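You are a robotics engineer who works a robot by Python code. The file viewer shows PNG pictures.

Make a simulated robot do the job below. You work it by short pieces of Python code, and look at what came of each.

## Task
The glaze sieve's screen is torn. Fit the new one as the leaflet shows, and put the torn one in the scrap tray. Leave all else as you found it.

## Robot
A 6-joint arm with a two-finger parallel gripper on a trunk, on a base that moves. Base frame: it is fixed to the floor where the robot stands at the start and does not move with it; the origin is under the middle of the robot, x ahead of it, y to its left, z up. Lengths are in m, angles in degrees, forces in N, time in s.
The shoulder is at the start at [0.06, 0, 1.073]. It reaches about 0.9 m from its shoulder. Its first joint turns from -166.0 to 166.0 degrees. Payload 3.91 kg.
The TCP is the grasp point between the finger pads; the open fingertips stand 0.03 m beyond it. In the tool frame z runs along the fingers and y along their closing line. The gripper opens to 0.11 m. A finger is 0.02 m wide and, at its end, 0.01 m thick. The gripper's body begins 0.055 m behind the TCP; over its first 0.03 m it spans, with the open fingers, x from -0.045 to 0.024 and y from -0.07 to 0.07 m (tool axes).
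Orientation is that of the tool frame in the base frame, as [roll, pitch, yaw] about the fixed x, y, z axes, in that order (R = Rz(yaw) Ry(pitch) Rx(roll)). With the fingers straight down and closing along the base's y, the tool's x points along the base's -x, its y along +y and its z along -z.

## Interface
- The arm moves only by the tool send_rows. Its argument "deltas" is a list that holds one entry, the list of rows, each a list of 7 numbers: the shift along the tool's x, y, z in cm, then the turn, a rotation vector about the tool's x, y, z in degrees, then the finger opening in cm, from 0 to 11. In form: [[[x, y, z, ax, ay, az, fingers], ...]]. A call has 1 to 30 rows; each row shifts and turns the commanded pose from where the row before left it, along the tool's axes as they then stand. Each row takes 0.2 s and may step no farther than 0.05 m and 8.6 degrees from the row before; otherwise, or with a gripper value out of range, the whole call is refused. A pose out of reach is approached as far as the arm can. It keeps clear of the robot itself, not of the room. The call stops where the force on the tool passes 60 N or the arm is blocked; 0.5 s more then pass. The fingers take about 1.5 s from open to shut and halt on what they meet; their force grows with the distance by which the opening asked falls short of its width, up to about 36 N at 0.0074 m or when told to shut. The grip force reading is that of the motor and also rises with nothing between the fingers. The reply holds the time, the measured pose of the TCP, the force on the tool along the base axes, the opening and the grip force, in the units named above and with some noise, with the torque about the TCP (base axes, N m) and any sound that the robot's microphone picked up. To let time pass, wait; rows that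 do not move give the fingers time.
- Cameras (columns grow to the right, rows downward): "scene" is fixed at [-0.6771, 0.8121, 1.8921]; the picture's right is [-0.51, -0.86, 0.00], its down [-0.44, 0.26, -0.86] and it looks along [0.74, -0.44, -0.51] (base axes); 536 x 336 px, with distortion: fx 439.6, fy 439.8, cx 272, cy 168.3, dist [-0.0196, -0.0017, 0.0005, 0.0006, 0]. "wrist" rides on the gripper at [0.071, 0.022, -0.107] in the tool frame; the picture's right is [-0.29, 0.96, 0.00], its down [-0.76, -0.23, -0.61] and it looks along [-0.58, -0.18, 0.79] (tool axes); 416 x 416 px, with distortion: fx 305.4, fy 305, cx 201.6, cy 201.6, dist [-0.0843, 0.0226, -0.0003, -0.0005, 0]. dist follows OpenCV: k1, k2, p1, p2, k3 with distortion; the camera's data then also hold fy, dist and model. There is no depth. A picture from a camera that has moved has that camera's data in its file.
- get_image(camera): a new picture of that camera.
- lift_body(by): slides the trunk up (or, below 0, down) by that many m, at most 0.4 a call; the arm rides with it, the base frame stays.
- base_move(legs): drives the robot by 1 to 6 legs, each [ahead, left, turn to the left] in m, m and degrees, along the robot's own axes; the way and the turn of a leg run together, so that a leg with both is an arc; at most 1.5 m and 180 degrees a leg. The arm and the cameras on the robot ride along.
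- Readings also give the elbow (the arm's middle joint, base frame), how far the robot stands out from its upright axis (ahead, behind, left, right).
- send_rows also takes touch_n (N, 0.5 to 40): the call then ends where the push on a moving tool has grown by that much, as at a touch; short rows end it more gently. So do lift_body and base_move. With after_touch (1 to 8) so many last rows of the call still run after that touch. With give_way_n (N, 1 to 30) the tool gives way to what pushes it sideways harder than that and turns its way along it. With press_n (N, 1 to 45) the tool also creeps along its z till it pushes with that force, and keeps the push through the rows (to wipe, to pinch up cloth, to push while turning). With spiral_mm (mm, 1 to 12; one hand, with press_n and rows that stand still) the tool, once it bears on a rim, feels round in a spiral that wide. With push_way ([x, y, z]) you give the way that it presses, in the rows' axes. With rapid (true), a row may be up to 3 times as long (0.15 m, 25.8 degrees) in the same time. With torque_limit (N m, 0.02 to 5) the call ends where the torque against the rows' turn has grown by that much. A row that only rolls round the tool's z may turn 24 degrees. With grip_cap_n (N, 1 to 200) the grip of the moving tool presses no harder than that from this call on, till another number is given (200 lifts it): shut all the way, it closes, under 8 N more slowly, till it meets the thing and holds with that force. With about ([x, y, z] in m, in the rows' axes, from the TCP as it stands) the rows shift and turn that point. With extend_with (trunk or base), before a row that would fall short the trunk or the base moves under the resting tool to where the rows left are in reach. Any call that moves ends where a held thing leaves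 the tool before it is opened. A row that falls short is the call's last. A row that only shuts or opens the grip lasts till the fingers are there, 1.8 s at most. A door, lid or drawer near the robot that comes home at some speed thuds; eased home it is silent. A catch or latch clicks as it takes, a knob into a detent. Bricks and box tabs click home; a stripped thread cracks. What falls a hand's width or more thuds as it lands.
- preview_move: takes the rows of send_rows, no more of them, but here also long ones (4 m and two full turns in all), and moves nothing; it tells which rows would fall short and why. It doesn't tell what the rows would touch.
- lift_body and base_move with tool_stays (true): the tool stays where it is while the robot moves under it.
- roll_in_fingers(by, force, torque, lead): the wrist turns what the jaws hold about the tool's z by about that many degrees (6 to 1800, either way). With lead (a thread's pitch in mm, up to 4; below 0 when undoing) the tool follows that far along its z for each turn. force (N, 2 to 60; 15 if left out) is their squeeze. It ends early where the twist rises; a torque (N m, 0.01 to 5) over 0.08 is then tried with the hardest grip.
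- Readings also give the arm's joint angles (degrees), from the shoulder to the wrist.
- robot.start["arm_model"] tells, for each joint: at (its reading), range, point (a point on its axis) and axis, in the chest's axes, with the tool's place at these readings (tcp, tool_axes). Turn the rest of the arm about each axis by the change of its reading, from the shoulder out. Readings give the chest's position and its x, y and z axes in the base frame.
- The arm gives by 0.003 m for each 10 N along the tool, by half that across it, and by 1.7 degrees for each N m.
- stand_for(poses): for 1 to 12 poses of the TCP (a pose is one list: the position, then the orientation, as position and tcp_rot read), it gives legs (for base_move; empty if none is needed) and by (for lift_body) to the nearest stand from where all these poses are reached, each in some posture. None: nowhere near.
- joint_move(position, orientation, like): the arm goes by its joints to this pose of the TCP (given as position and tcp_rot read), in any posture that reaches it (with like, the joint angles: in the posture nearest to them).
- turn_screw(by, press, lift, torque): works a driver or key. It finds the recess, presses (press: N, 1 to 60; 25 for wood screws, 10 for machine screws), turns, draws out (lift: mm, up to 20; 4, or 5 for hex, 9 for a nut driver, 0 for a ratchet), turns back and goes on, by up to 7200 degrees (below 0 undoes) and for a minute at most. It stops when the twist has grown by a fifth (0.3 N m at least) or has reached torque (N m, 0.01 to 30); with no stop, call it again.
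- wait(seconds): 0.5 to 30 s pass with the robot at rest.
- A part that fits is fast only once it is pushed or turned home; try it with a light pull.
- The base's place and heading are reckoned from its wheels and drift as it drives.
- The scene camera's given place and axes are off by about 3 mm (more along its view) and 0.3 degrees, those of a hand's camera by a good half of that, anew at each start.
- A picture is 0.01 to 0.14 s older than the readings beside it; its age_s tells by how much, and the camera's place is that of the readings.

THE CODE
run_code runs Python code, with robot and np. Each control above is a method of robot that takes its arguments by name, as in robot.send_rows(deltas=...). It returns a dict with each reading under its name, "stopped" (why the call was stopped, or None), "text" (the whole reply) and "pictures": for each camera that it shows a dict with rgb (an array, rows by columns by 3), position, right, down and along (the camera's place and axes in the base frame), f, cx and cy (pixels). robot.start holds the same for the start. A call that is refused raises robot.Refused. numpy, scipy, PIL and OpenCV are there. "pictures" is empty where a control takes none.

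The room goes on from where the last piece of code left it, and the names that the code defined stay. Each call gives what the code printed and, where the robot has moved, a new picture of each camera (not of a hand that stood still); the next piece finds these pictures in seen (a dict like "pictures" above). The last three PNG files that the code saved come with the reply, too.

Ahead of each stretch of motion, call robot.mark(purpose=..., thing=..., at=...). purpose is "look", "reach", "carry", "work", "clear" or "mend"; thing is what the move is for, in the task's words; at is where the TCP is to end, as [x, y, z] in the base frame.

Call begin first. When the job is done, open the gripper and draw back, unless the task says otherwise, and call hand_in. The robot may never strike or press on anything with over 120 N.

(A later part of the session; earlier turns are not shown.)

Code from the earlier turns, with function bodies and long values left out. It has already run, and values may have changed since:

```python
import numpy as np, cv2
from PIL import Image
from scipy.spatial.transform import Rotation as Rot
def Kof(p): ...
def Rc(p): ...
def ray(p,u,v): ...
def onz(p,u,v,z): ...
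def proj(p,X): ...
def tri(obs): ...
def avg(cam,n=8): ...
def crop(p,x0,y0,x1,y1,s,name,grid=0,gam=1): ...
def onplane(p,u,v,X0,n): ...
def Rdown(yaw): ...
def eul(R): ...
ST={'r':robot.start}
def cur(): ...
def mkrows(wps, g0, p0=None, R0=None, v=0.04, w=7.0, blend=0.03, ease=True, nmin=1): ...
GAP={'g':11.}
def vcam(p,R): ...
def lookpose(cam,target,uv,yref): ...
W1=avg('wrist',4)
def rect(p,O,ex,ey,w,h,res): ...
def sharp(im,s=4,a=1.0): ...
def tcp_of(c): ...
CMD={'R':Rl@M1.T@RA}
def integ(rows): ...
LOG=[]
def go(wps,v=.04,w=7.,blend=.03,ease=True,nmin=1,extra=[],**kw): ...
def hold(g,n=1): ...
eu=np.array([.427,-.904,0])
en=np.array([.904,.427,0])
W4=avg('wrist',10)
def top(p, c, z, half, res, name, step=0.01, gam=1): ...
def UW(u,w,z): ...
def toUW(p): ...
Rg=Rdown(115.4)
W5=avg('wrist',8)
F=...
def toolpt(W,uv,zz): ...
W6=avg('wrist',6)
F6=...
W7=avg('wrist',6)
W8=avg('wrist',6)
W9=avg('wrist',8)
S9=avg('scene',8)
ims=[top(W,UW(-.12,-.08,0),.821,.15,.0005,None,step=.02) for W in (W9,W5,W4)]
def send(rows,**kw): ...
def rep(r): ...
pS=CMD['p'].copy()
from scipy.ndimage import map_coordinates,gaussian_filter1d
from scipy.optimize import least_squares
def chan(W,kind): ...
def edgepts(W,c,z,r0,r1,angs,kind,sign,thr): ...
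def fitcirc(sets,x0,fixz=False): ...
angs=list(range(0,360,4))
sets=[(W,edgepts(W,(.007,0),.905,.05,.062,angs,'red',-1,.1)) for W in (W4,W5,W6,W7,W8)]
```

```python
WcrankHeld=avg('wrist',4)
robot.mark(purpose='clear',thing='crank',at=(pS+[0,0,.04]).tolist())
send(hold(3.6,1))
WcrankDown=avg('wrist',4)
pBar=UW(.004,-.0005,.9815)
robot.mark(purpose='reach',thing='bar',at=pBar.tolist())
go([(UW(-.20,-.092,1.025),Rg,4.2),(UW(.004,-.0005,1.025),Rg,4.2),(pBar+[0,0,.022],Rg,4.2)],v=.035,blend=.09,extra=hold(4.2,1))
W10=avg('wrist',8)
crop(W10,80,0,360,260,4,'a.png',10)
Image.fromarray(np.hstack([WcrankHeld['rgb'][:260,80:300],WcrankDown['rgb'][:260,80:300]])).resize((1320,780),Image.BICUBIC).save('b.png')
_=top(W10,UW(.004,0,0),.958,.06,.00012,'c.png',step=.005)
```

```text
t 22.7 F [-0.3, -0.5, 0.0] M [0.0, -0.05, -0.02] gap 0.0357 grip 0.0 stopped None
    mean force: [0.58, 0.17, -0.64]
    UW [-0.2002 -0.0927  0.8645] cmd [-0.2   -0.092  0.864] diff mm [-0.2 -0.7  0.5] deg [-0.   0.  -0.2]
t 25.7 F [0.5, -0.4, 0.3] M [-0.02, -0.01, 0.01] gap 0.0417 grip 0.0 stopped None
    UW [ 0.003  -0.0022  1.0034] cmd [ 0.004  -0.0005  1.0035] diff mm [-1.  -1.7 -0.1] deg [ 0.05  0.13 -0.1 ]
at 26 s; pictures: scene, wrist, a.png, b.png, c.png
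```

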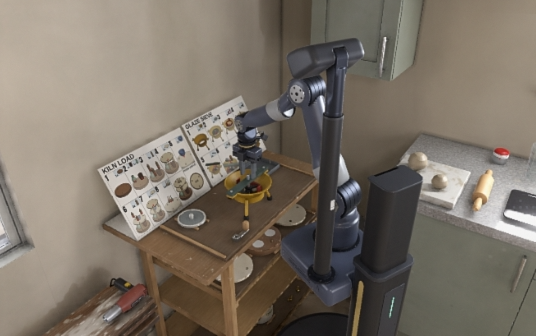

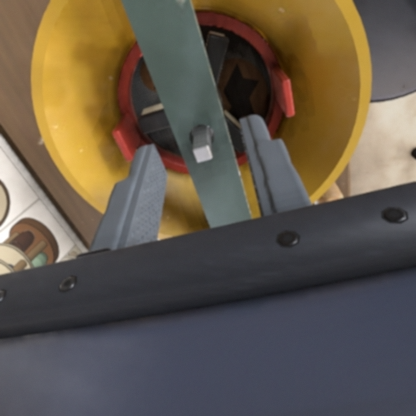

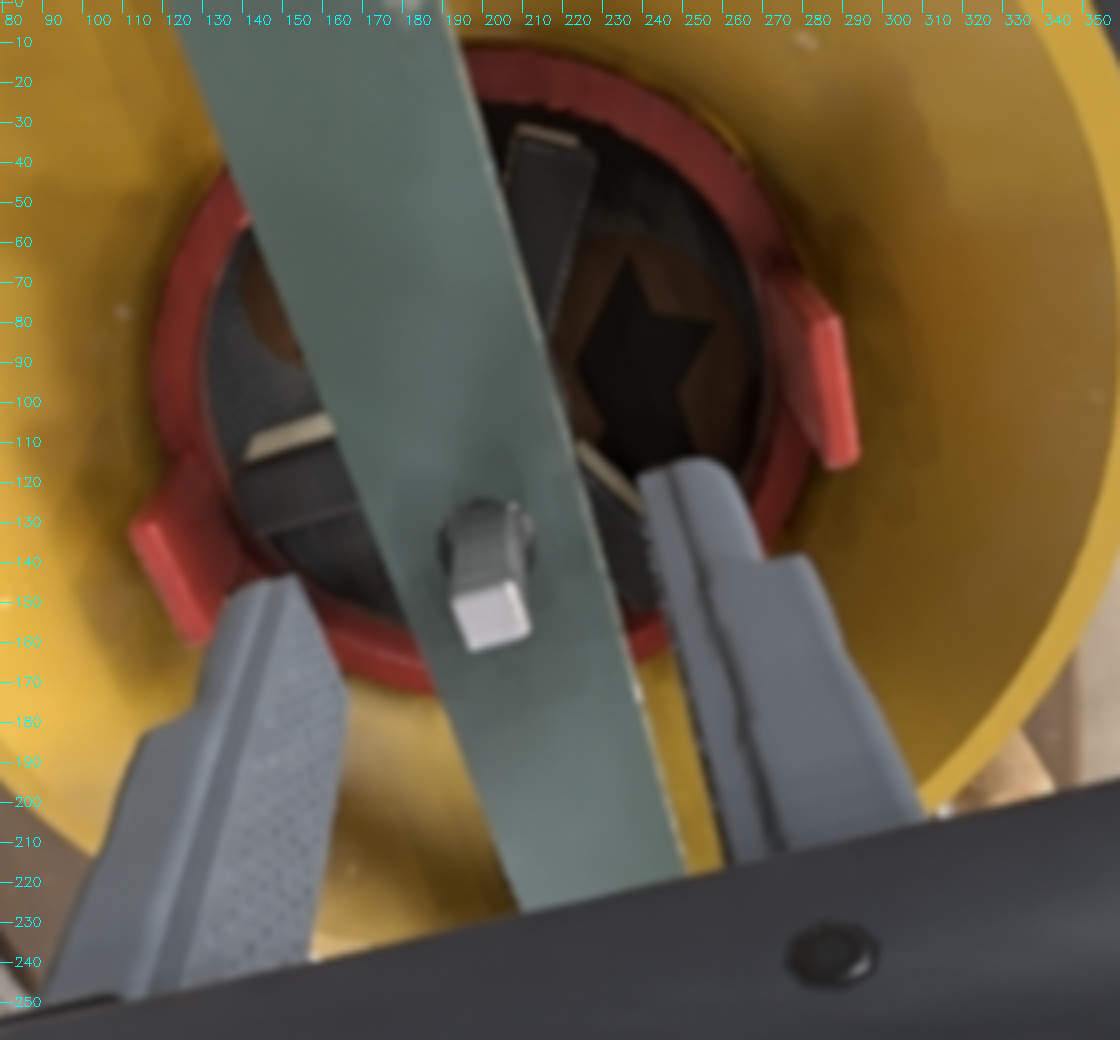

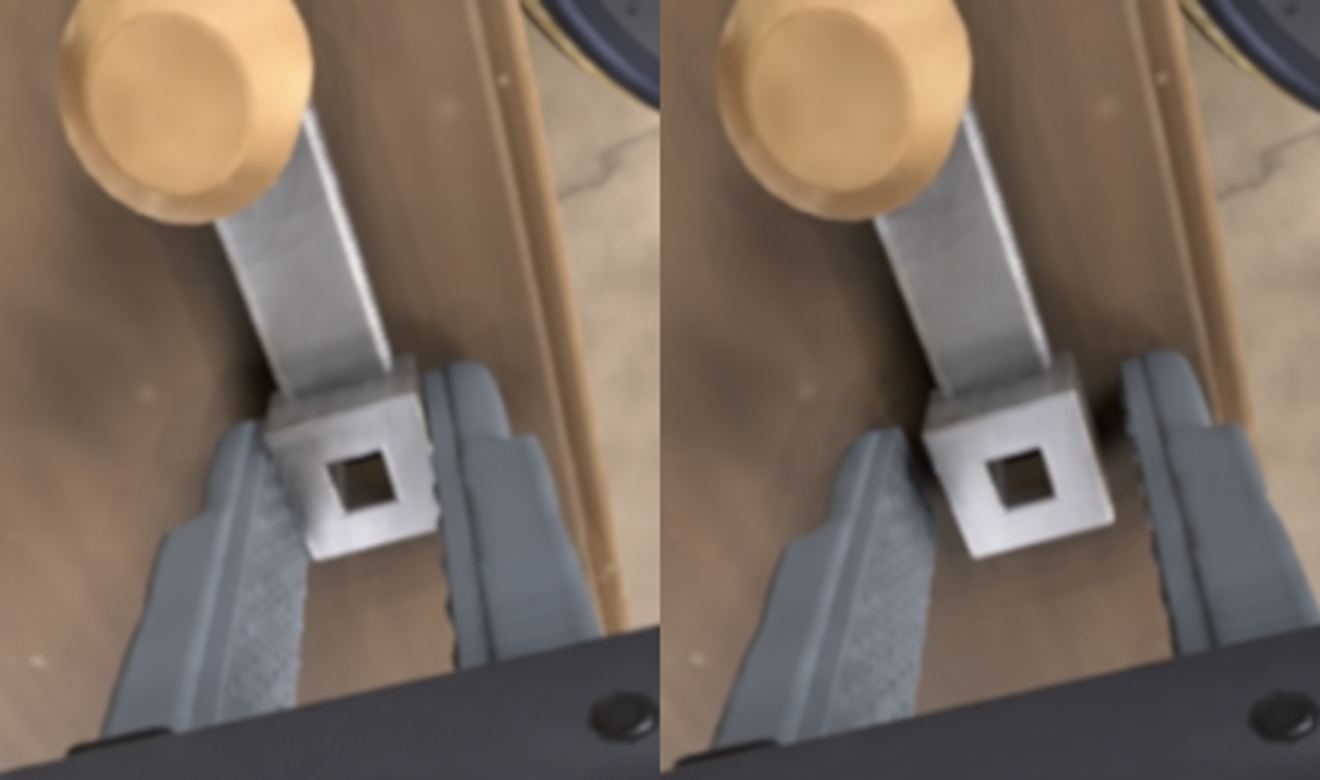

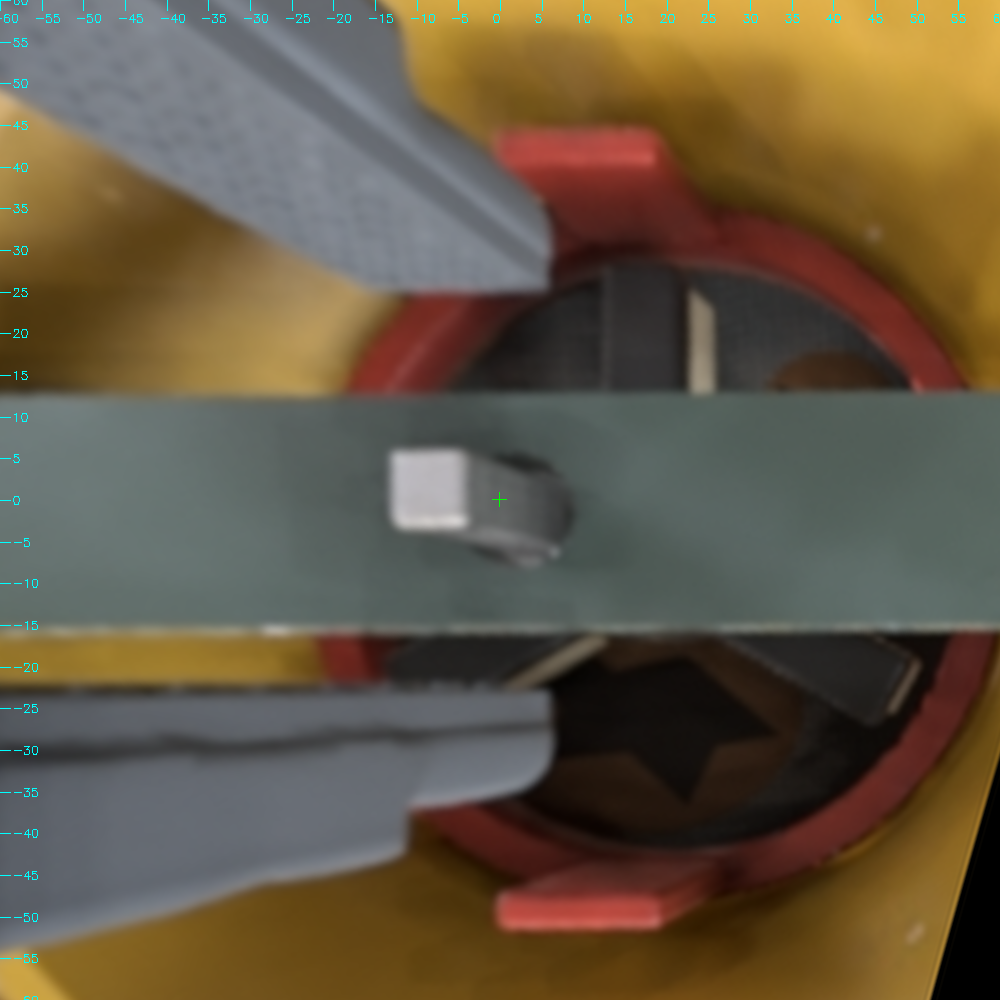

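```python
def line_edge(W,z,us,w0,w1,sign):
    I=W['rgb'].astype(float);I=(I[...,1]-I[...,0])/(I.sum(2)+30)*3+I[...,2]/255*.5;out=[]
    for u in us:
        ws=np.linspace(w0,w1,81);uv=proj(W,[UW(u,w,z) for w in ws]);pr=map_coordinates(I,[uv[:,1],uv[:,0]],order=1)
        g=sign*gaussian_filter1d(pr,3,order=1);out.append((u,ws[g.argmax()]))
    return np.array(out)
us=np.linspace(-.05,.065,24)
for a in (line_edge(W10,.958,us,.009,.017,-1),line_edge(W10,.958,us,-.0195,-.0115,1)):
    k=np.polyfit(a[:,0],a[:,1],1);print(np.degrees(k[0]),k[1])
q,Q=tcp_of(W10);print(toUW(q),np.degrees(np.arctan2(-Q[1,0],-Q[0,0])))
Rb=Rdown(115.6)
go([(pBar,Rb,3.8)],v=.008,extra=hold(0,1),grip_cap_n=30)
W11=avg('wrist',8)
crop(W11,80,0,360,260,4,'a.png',10)
```

```text
0.3856255073315263 0.013066188405797105
0.1743784593876398 -0.016264492753623197
[ 0.004  -0.0011  1.0031] 115.340947077553
t 27.5 F [-1.0, -0.1, -0.8] M [0.03, -0.01, 0.03] gap 0.0278 grip 28.7 stopped None
    UW [ 0.0048 -0.0007  0.9804] cmd [ 0.004  -0.0005  0.9815] diff mm [ 0.8 -0.2 -1.1] deg [0.   0.22 0.  ]
at 28 s; pictures: scene, wrist, a.png
```

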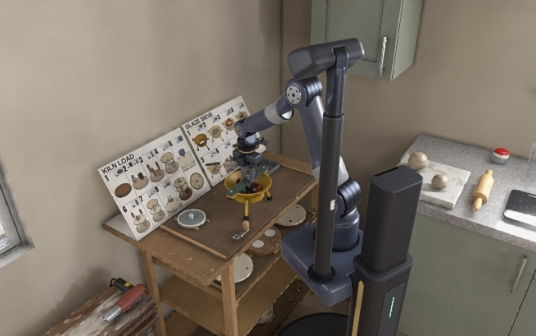

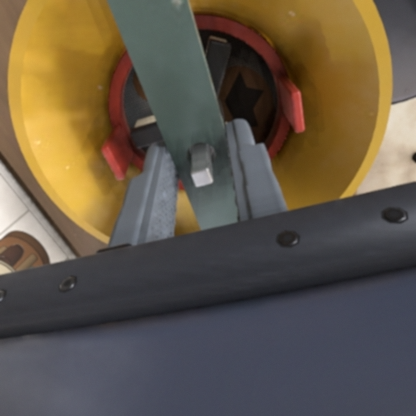

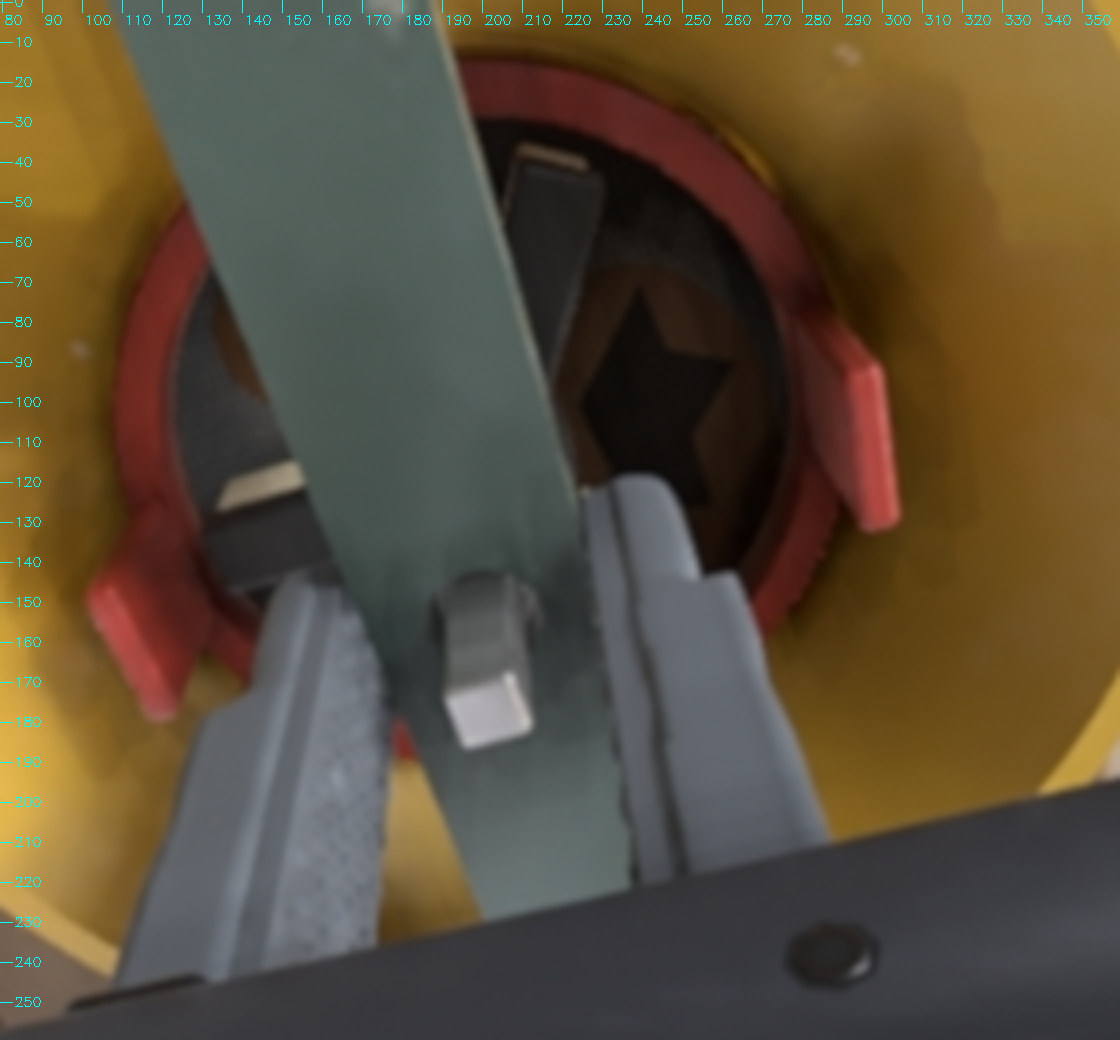

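```python
robot.mark(purpose='carry',thing='bar',at=(pBar+[0,0,.042]).tolist())
go([(pBar+[0,0,.042],Rb,0)],v=.008)
W12=avg('wrist',8);S12=avg('scene',8)
crop(W12,80,0,360,260,4,'a.png',10)
crop(S12,215,135,295,225,10,'b.png',10)
for z in (.832,.84):
    print(z,[np.round(toUW(onz(W1,*uv,z))[:2]*1000,1).tolist() for uv in [(210,126),(288,208),(203,130),(207,120),(325,22),(406,37.5),(288,197),(330,167)]])
```

```text
t 29.2 F [0.1, 0.1, -2.3] M [0.0, 0.01, -0.01] gap 0.0277 grip 28.3 stopped None
    heard: pop
    UW [ 0.0025 -0.0015  1.0223] cmd [ 0.004  -0.0005  1.0235] diff mm [-1.5 -1.  -1.2] deg [-0.13  0.27 -0.  ]
0.832 [[341.1, -122.0], [339.5, 79.2], [352.5, -124.1], [338.3, -131.6], [151.6, -131.1], [82.2, -50.2], [326.9, 59.1], [245.6, 53.8]]
0.84 [[338.9, -124.8], [337.4, 72.5], [350.1, -126.8], [336.2, -134.1], [153.2, -133.7], [85.2, -54.4], [325.0, 52.8], [245.4, 47.6]]
at 29 s; pictures: scene, wrist, a.png, b.png
```

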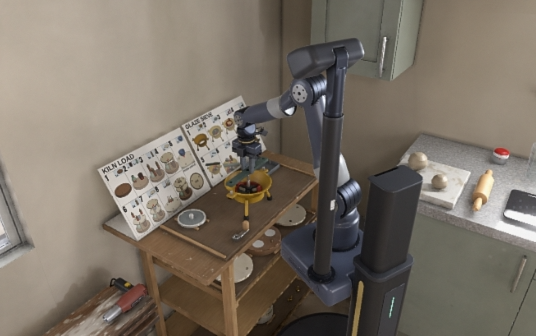

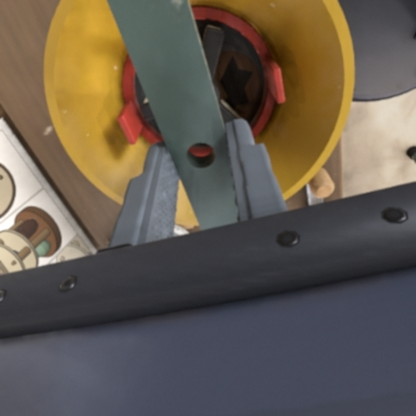

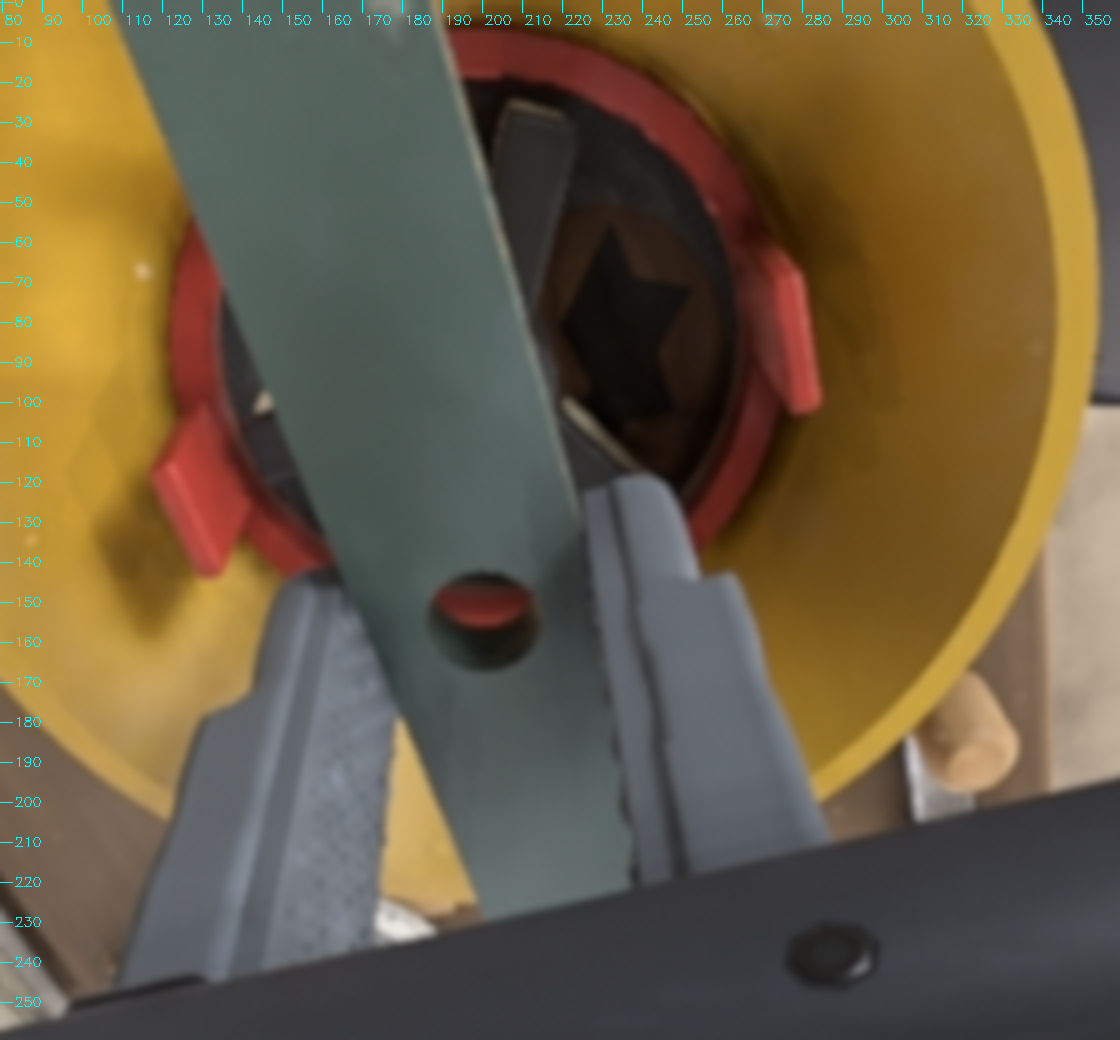

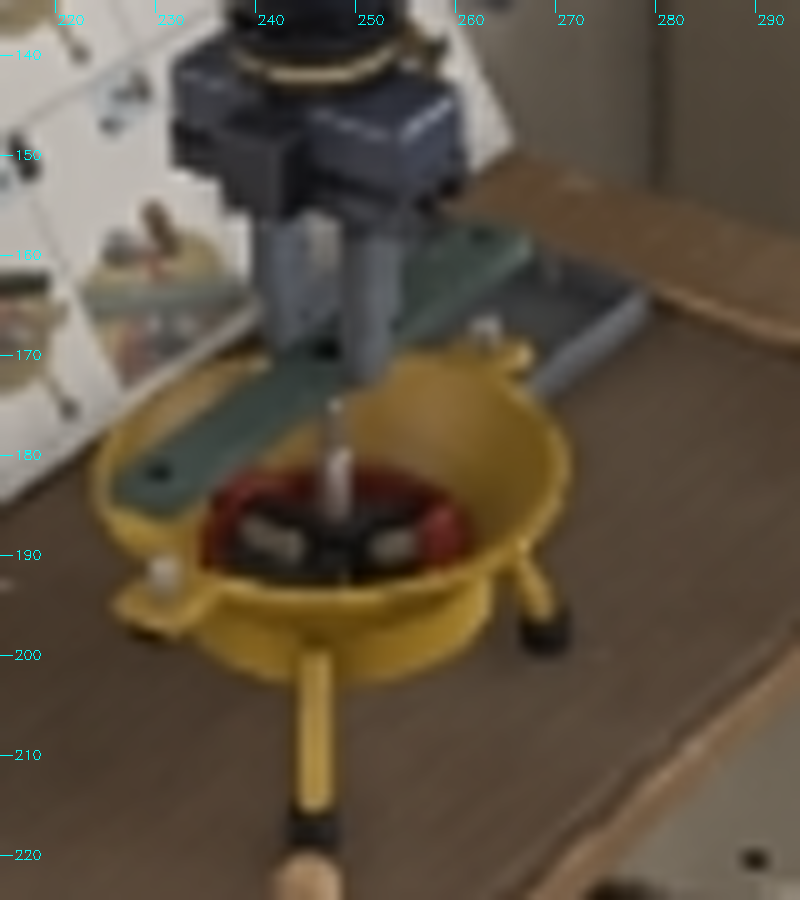

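```python
pBS=UW(.198,-.097,.865)
robot.mark(purpose='carry',thing='bar',at=pBS.tolist())
go([(UW(.198,-.097,1.0235),Rb,0),(pBS+[0,0,.009],Rb,0)],v=.035,blend=.04)
r=go([(pBS+[0,0,-.007],Rb,0)],v=.002,ease=False,touch_n=4)
W13=avg('wrist',4)
```

```text
t 32.1 F [-0.7, 0.2, -1.6] M [0.0, 0.06, -0.01] gap 0.0277 grip 29.0 stopped None
    UW [ 0.199  -0.0984  0.8738] cmd [ 0.198 -0.097  0.874] diff mm [ 1.  -1.4 -0.2] deg [-0.04  0.31  0.  ]
t 34.0 F [1.1, -0.8, -1.2] M [-0.11, -0.06, -0.02] gap 0.0277 grip 28.6 stopped stopped in row 7: the force on the tool changed by as much as was asked; the commanded pose now lies on the row's line, as far along as the tool got
    UW [ 0.1969 -0.098   0.8662] cmd [ 0.198  -0.097   0.8662] diff mm [-1.1 -1.   0. ] deg [-0.13  0.27 -0.  ]
at 34 s; pictures: scene, wrist
```

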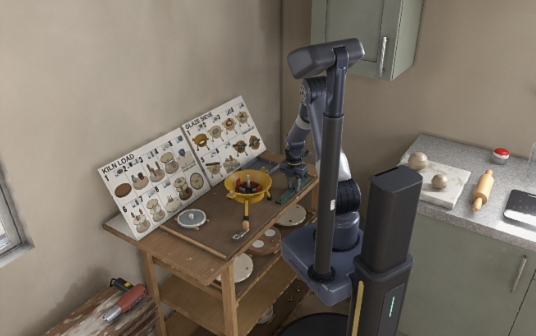

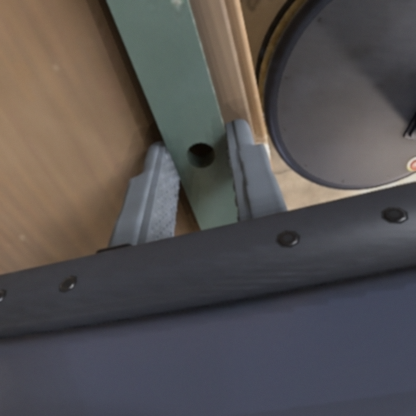

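```python
pBS=CMD['p'].copy()
robot.mark(purpose='clear',thing='bar',at=(pBS+[0,0,.04]).tolist())
send(hold(4.0,1))
WbarDown=avg('wrist',4)
pBr=UW(.004,-.0007,.990)
robot.mark(purpose='reach',thing='brush',at=pBr.tolist())
go([(UW(.198,-.097,1.03),Rb,4.),(UW(.004,-.0007,1.03),Rb,3.2),(pBr+[0,0,.024],Rb,3.)],v=.035,blend=.08,extra=hold(3.,1))
W14=avg('wrist',8)
crop(W14,100,0,320,220,6,'a.png',10,gam=.8)
Image.fromarray(np.hstack([W13['rgb'][:260,80:300],WbarDown['rgb'][:260,80:300]])).resize((1320,780),Image.BICUBIC).save('b.png')
```

```text
t 35.5 F [-0.1, -0.5, -0.2] M [0.0, -0.04, -0.01] gap 0.04 grip 0.0 stopped None
    mean force: [-0.18, -0.04, -0.52]
    UW [ 0.1968 -0.0974  0.8663] cmd [ 0.198  -0.097   0.8662] diff mm [-1.2 -0.4  0.1] deg [-0.04  0.31  0.  ]
t 38.6 F [0.3, -0.6, -0.7] M [-0.02, -0.02, 0.04] gap 0.0301 grip 0.1 stopped None
    UW [ 0.0033 -0.0013  1.0109] cmd [ 0.004  -0.0007  1.014 ] diff mm [-0.7 -0.6 -3.1] deg [-0.09  0.18 -0.1 ]
at 39 s; pictures: scene, wrist, a.png, b.png
```

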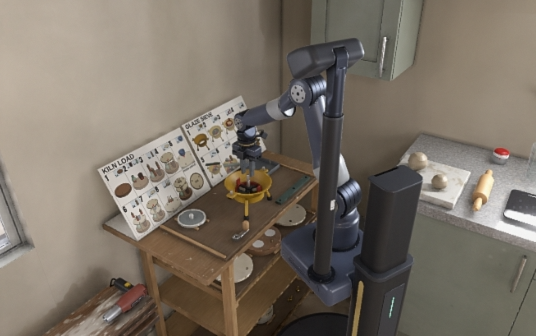

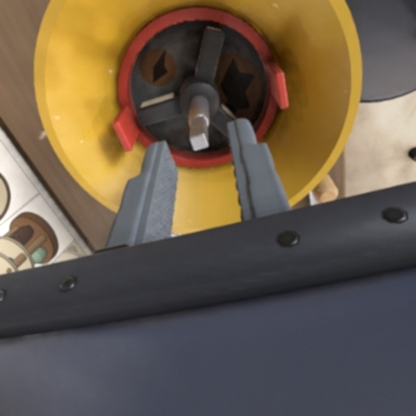

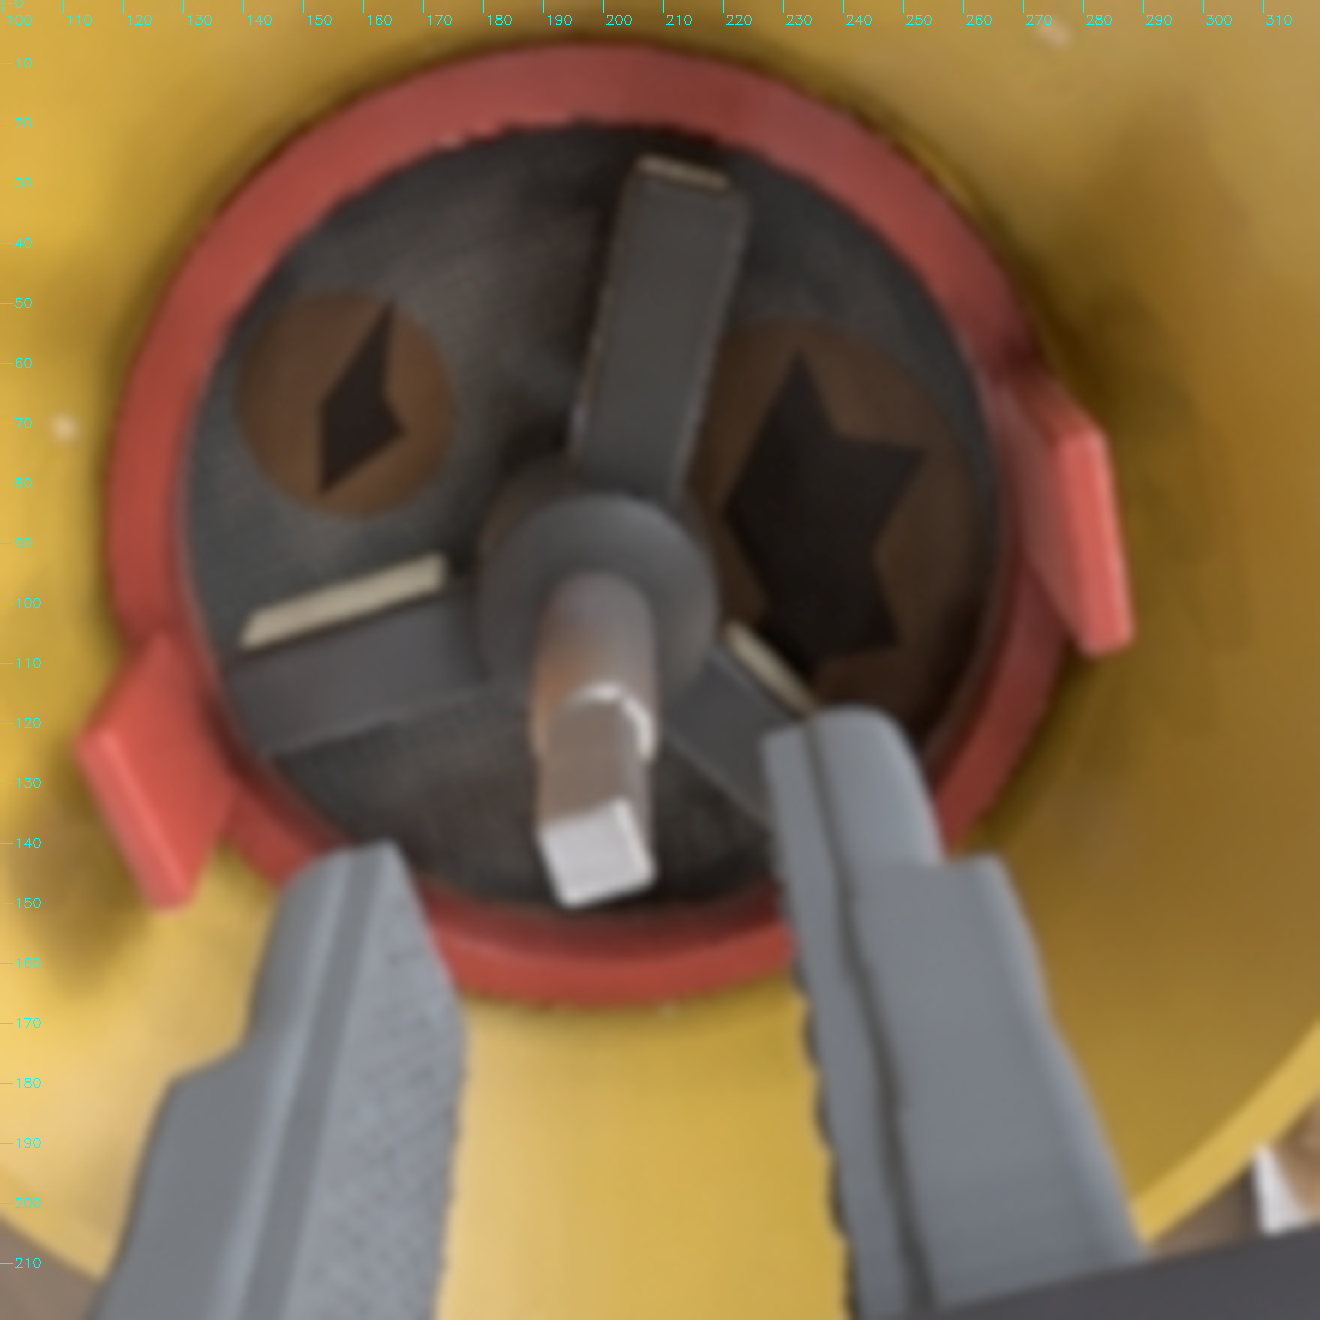

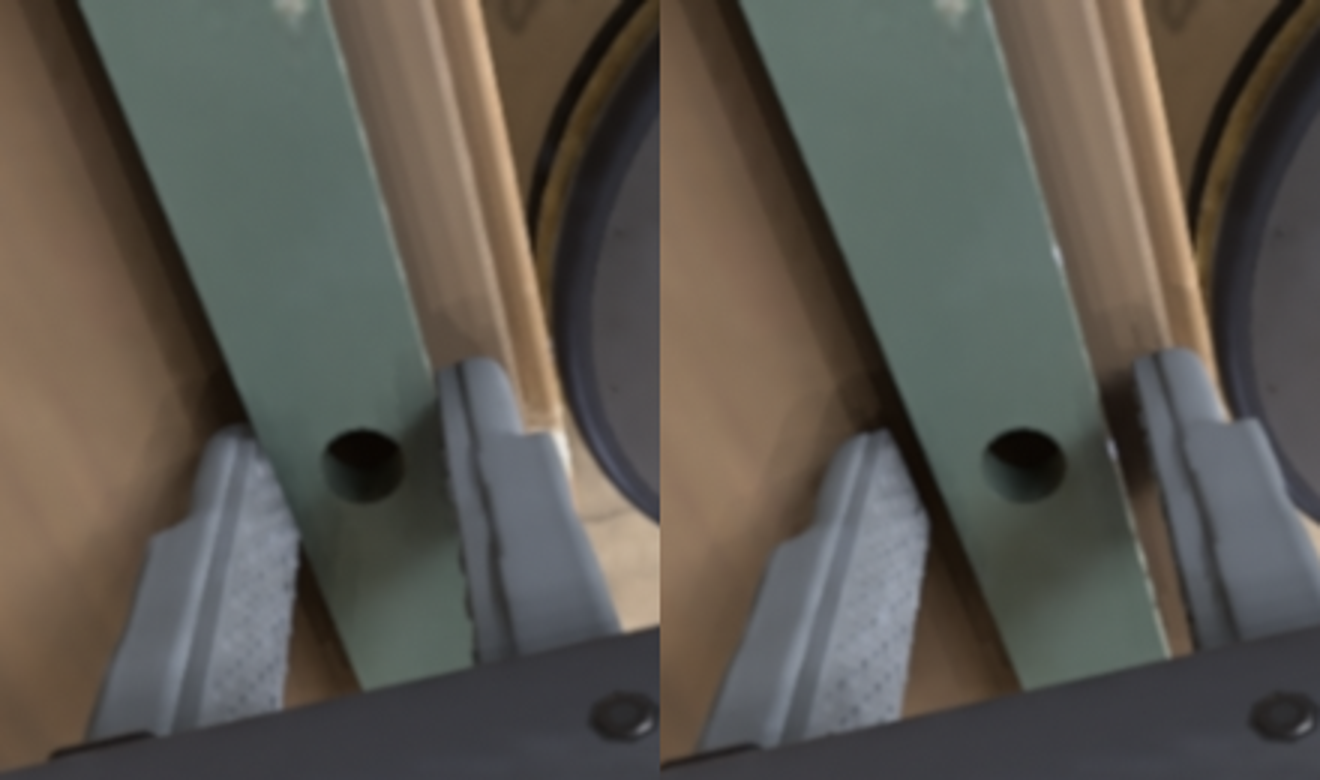

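```python
print(ST['r']['text'])
print(toUW(tcp_of(W14)[0]))
for l in LOG[-6:]: print([x for x in l[2].split('\n') if x.startswith(('chest pos','trunk','position'))])
sh={'W10':(W10,[(192,149.2),(207.3,144.5),(212,157),(197,162.5)]),'W11':(W11,[(190.5,174),(208.2,168),(212.5,181),(195.5,187)]),'W14':(W14,[(189,137.5),(203.6,132.7),(208.8,145.7),(194,151)])}
for z in (.973,.976,.979):
  for k,(W,P) in sh.items():
    Q=np.array([toUW(onz(W,*uv,z)) for uv in P]);print(z,k,Q.mean(0),np.ptp(Q,axis=0)[:2])
# heights along the axis
def axis_z(W,uv,u):
    o,d=ray(W,*uv);o=toUW(o);d=np.array([d@eu,d@en,d[2]]);return o+d*(u-o[0])/d[0]
print('square foot',axis_z(W14,(197,117),.0068+.004),'hub top',axis_z(W14,(198,95),.0068+.0055))
for k,c in {'tabBack1':(115,122.3),'tabBack2':(127.5,150.5),'tabFront1':(280.5,71.5),'tabFront2':(284.7,107.5),'tear1':(253.7,75),'tear2':(232.8,57)}.items():
    X,res=tri([(W4,*F[k][0]),(W5,*F[k][1]),(W6,*F6[k])]);print(k,proj(W14,X),c)
```

```text
time_s: 38.6
position: [0.6472, 0.1285, 1.0109]
tcp_rot: [179.8, 0.0, -64.5]
contact_force: [0.3, -0.6, -0.7]
moment: [-0.02, -0.02, 0.04]
finger_gap: 0.0301
grip_force: 0.1
joint angles: [-17.3, 29.0, 0.0, 89.8, 0.0, 61.4, -98.2]
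elbow: [0.3788, 0.0461, 1.4076]
joints allow a turn about the tool's z of: [270.0, -70.0]
trunk travel left (down, up): [-0.513, 0.077]
robot x, y, heading: [0.1748, 0.003, 0.2]
stands out: [0.532, 0.296, 0.296, 0.296]
chest position: [0.1774, 0.0009, 1.0729]
chest axes: [[1.0, 0.0006, -0.0006], [-0.0006, 1.0, -0.0007], [0.0006, 0.0007, 1.0]]
[ 0.0028 -0.0021  1.0121]
['position: [0.6484, 0.1273, 0.9804]', 'trunk travel left (down, up): [-0.513, 0.077]', 'chest position: [0.1765, 0.0007, 1.0721]']
['position: [0.6467, 0.1291, 1.0223]', 'trunk travel left (down, up): [-0.513, 0.077]', 'chest position: [0.1766, 0.0008, 1.0722]']
['position: [0.643, -0.0899, 0.8738]', 'trunk travel left (down, up): [-0.513, 0.077]', 'chest position: [0.1773, 0.0002, 1.0733]']
['position: [0.6425, -0.0878, 0.8662]', 'trunk travel left (down, up): [-0.513, 0.077]', 'chest position: [0.1773, 0.0002, 1.0732]']
['position: [0.643, -0.0875, 0.8663]', 'trunk travel left (down, up): [-0.513, 0.077]', 'chest position: [0.1773, 0.0002, 1.0733]']
['position: [0.6472, 0.1285, 1.0109]', 'trunk travel left (down, up): [-0.513, 0.077]', 'chest position: [0.1774, 0.0009, 1.0729]']
0.973 W10 [ 0.0035 -0.0008  0.973 ] [0.0084 0.0084]
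0.973 W11 [ 0.0039 -0.0012  0.973 ] [0.008  0.0083]
0.973 W14 [ 0.0049 -0.0009  0.973 ] [0.0087 0.0086]
0.976 W10 [ 0.0051 -0.0013  0.976 ] [0.0082 0.0082]
0.976 W11 [ 0.0057 -0.0017  0.976 ] [0.0078 0.0081]
0.976 W14 [ 0.0063 -0.0014  0.976 ] [0.0085 0.0084]
0.979 W10 [ 0.0067 -0.0018  0.979 ] [0.008 0.008]
0.979 W11 [ 0.0076 -0.0022  0.979 ] [0.0076 0.0079]
0.979 W14 [ 0.0077 -0.0018  0.979 ] [0.0083 0.0082]
square foot [ 0.0108 -0.0016  0.9534] hub top [ 0.0123 -0.0025  0.9197]
tabBack1 [[114.7261 122.1385]] (115, 122.3)
tabBack2 [[127.115  150.9817]] (127.5, 150.5)
tabFront1 [[277.7621  71.2531]] (280.5, 71.5)
tabFront2 [[283.2907 107.3838]] (284.7, 107.5)
tear1 [[252.3065  75.1338]] (253.7, 75)
tear2 [[232.2036  58.1503]] (232.8, 57)
at 39 s; pictures: none, as the robot has not moved
```

```python
pBr=UW(.0047,-.0002,.991)
go([(pBr,Rb,2.0)],v=.008,extra=hold(0,1),grip_cap_n=30)
W15=avg('wrist',8);print(toUW(tcp_of(W15)[0]))
crop(W15,90,0,330,240,4,'a.png',10,gam=.8)
if .006<ST['r']['finger_gap']<.0095:
    robot.mark(purpose='carry',thing='brush',at=(pBr+[0,0,.07]).tolist())
    go([(pBr+[0,0,.07],Rb,0)],v=.012)
    W16=avg('wrist',8);S16=avg('scene',8)
    crop(W16,90,0,330,240,4,'b.png',10,gam=.8)
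    crop(S16,215,135,295,225,10,'c.png',10)
```

```text
t 40.8 F [-1.2, 0.5, 1.7] M [0.04, 0.02, 0.0] gap 0.0071 grip 27.9 stopped None
    UW [ 0.0036 -0.0003  0.99  ] cmd [ 0.0047 -0.0002  0.991 ] diff mm [-1.1 -0.1 -1. ] deg [ 0.14  0.18 -0.1 ]
[ 0.005  -0.0012  0.9907]
t 42.7 F [0.3, -0.3, 0.1] M [0.01, -0.02, 0.01] gap 0.0071 grip 28.1 stopped None
    UW [ 0.0043 -0.0012  1.0586] cmd [ 0.0047 -0.0002  1.061 ] diff mm [-0.4 -1.  -2.4] deg [ 0.14  0.18 -0.1 ]
at 43 s; pictures: scene, wrist, a.png, b.png, c.png
```

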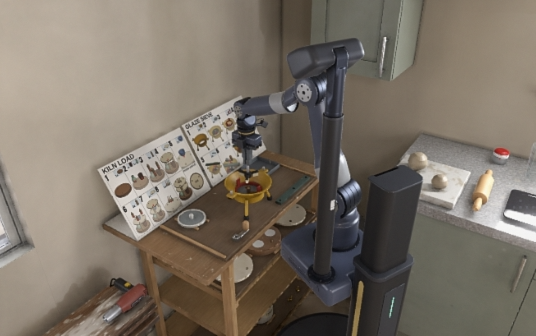

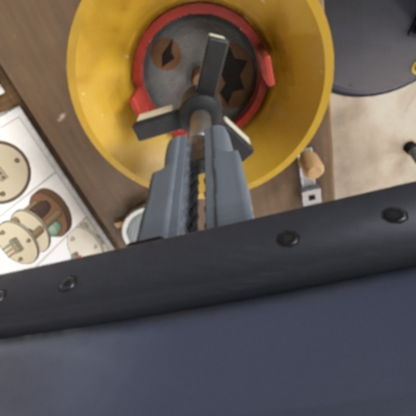

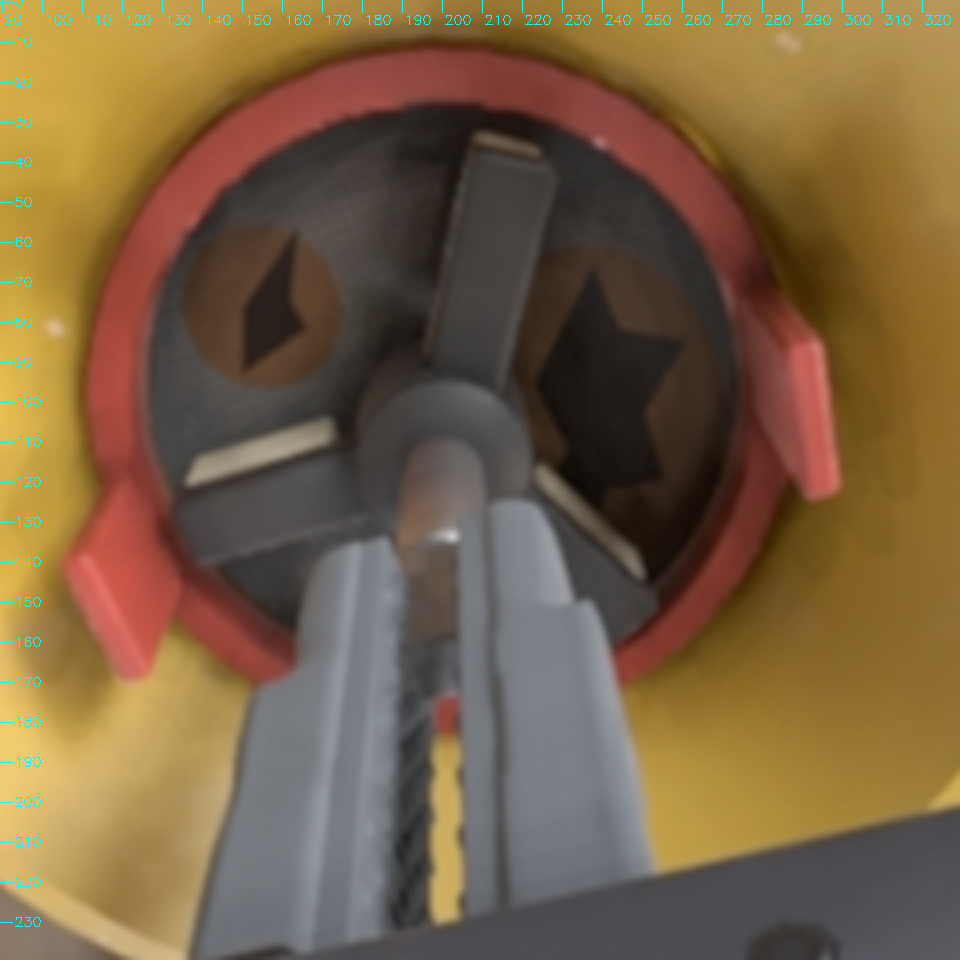

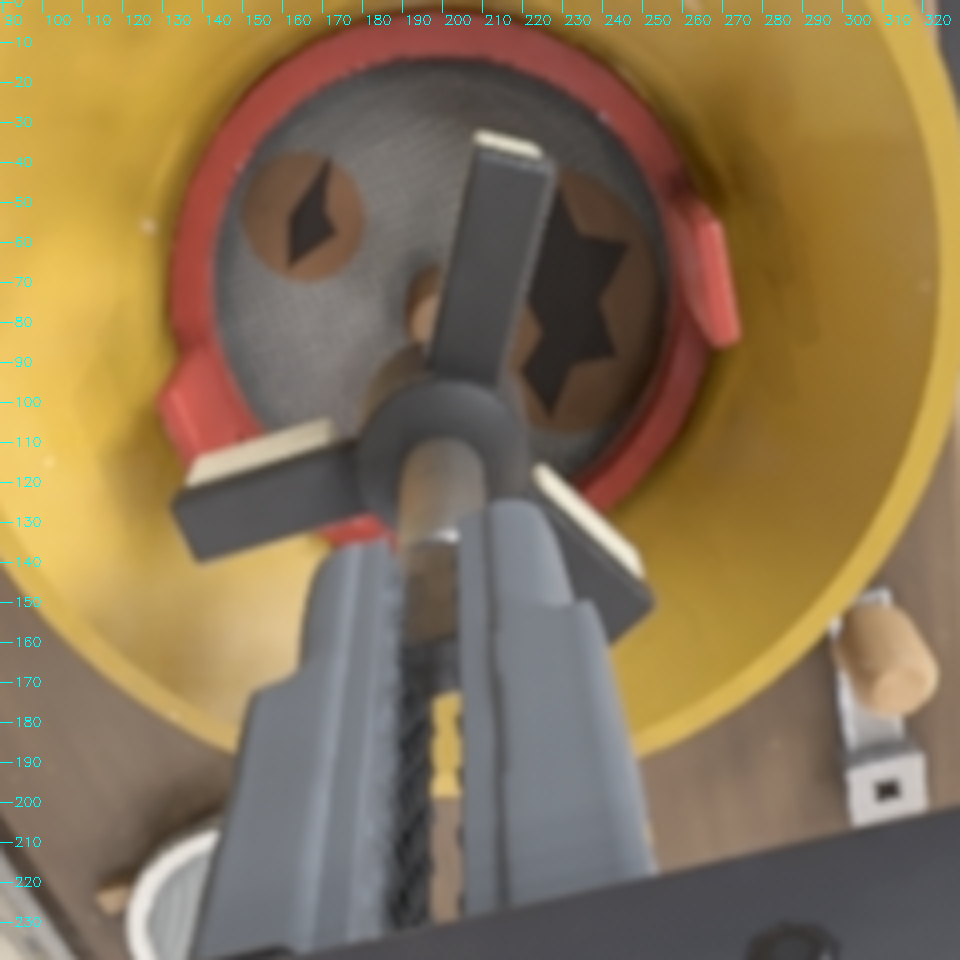

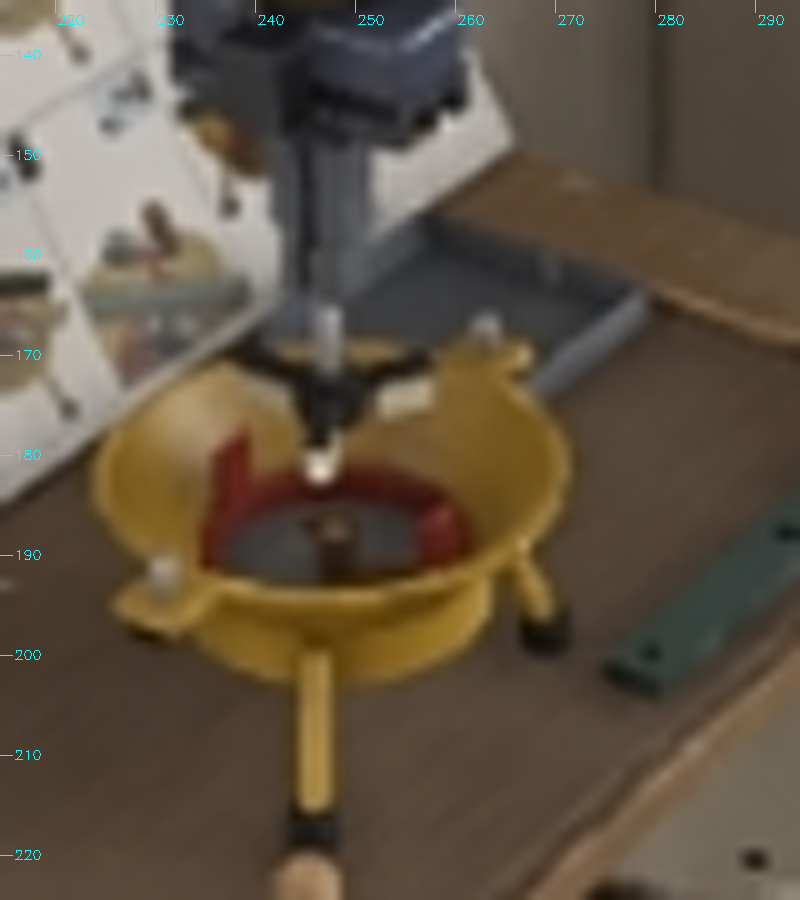

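```python
for k,obs in {'t1':[(W14,253.7,75),(W15,260.5,84.5),(W16,246.7,59.8),(W4,250.5,99.8)],'s1':[(W14,164.8,49.5),(W15,163.7,57),(W16,172,38.8)],'s2':[(W14,153,82),(W15,150.5,92.7),(W16,161.7,66.3)]}.items():
    X,res=tri(obs);print(k,toUW(X),res)
pBrS=UW(.225,-.012,.928)
robot.mark(purpose='carry',thing='brush',at=pBrS.tolist())
go([(UW(.03,-.003,1.088),Rb,0),(UW(.225,-.012,1.085),Rb,0),(pBrS+[0,0,.014],Rb,0)],v=.035,blend=.05)
r=go([(pBrS+[0,0,-.008],Rb,0)],v=.002,ease=False,touch_n=3)
W17=avg('wrist',4)
```

```text
t1 [ 0.0084 -0.0416  0.8966] [0.0008, 0.0006, 0.0003, 0.0007]
s1 [0.0384 0.0158 0.8739] [0.0003, 0.0003, 0.0001]
s2 [0.0229 0.029  0.8927] [0.0004, 0.0004, 0.0001]
t 45.6 F [-0.1, -0.3, -0.8] M [0.01, 0.02, -0.03] gap 0.0071 grip 28.1 stopped None
    UW [ 0.2235 -0.0129  0.9388] cmd [ 0.225 -0.012  0.942] diff mm [-1.5 -0.9 -3.2] deg [ 0.14  0.18 -0.1 ]
t 48.0 F [0.4, 0.3, 0.0] M [-0.03, -0.02, 0.0] gap 0.0071 grip 28.0 stopped stopped in row 10: the force on the tool changed by as much as was asked; the commanded pose now lies on the row's line, as far along as the tool got
    UW [ 0.2243 -0.0144  0.9252] cmd [ 0.225  -0.012   0.9252] diff mm [-0.7 -2.4  0. ] deg [ 0.14  0.18 -0.1 ]
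at 48 s; pictures: scene, wrist
```

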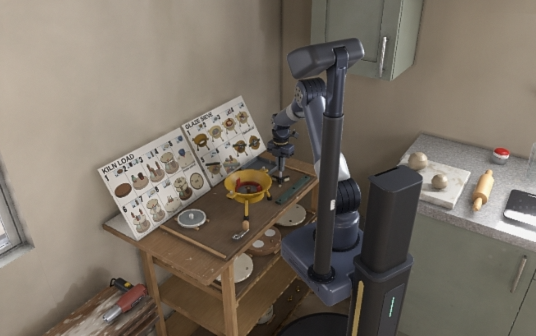

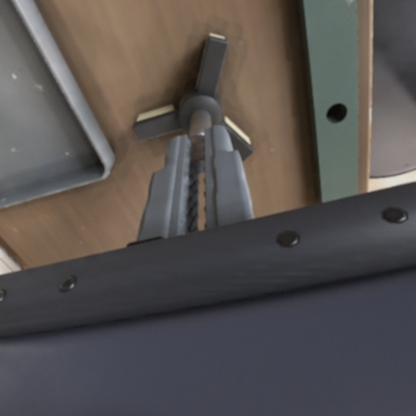

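```python
pBrS=CMD['p'].copy()
robot.mark(purpose='clear',thing='brush',at=(pBrS+[0,0,.04]).tolist())
send(hold(2.4,1))
WbrushDown=avg('wrist',4)
Image.fromarray(np.hstack([W17['rgb'][:260,80:300],WbrushDown['rgb'][:260,80:300]])).resize((1320,780),Image.BICUBIC).save('b.png')
for k,obs in {'sp1':[(W5,117.8,68.3),(W6,102.5,84.5),(W14,110,70.7),(W15,103,81.5),(W16,126.3,55.7),(W4,159.7,98.7)],'sp2':[(W5,273,6),(W6,287.5,11),(W14,275,5),(W15,286.5,10),(W4,263,62.5)],'sp3':[(W5,339,85.5),(W8,337.3,85.3),(W10,353,98.3),(W16,320.5,71)]}.items():
    X,res=tri(obs);q=toUW(X);print(k,q,'r',np.hypot(q[0]-.0068,q[1]+.001),res)
ims=[top(W,UW(.007,-.001,0),.9405,.065,.0001,None,step=.005)[:,450:850] for W in (W5,W14,W15,W11)]
Image.fromarray(np.hstack(ims)).save('a.png')
for im in ims:
    I=im.astype(float)[:,150:250].mean(1);red=I[:,0]-I[:,1]
    g=gaussian_filter1d(red,4,order=1)
    a=60+g[60:200].argmax();b=1120+g[1120:1250].argmin();print(.065-a*.0001,.065-b*.0001,(b-a)*.0001)
```

```text
t 48.8 F [-0.3, 1.2, 0.1] M [0.01, -0.04, 0.01] gap 0.0242 grip 0.1 stopped None
    mean force: [0.27, -0.14, -0.01]
    UW [ 0.2238 -0.0126  0.9244] cmd [ 0.225  -0.012   0.9252] diff mm [-1.2 -0.6 -0.8] deg [ 0.14  0.18 -0.1 ]
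sp1 [0.0423 0.0492 0.9112] r 0.06148439209418118 [0.0002, 0.0004, 0.0004, 0.0006, 0.0001, 0.0002]
sp2 [ 0.0504 -0.0581  0.9248] r 0.07186841869365376 [0.0005, 0.0004, 0.0003, 0.0008, 0.0004]
sp3 [ 0.0013 -0.0844  0.9515] r 0.08357852618526068 [0.0002, 0.0002, 0.0, 0.0001]
0.0536 -0.0533 0.10690000000000001
0.0531 -0.0539 0.10700000000000001
0.0538 -0.0537 0.1075
0.0526 -0.0542 0.1068
at 49 s; pictures: scene, wrist, b.png, a.png
```

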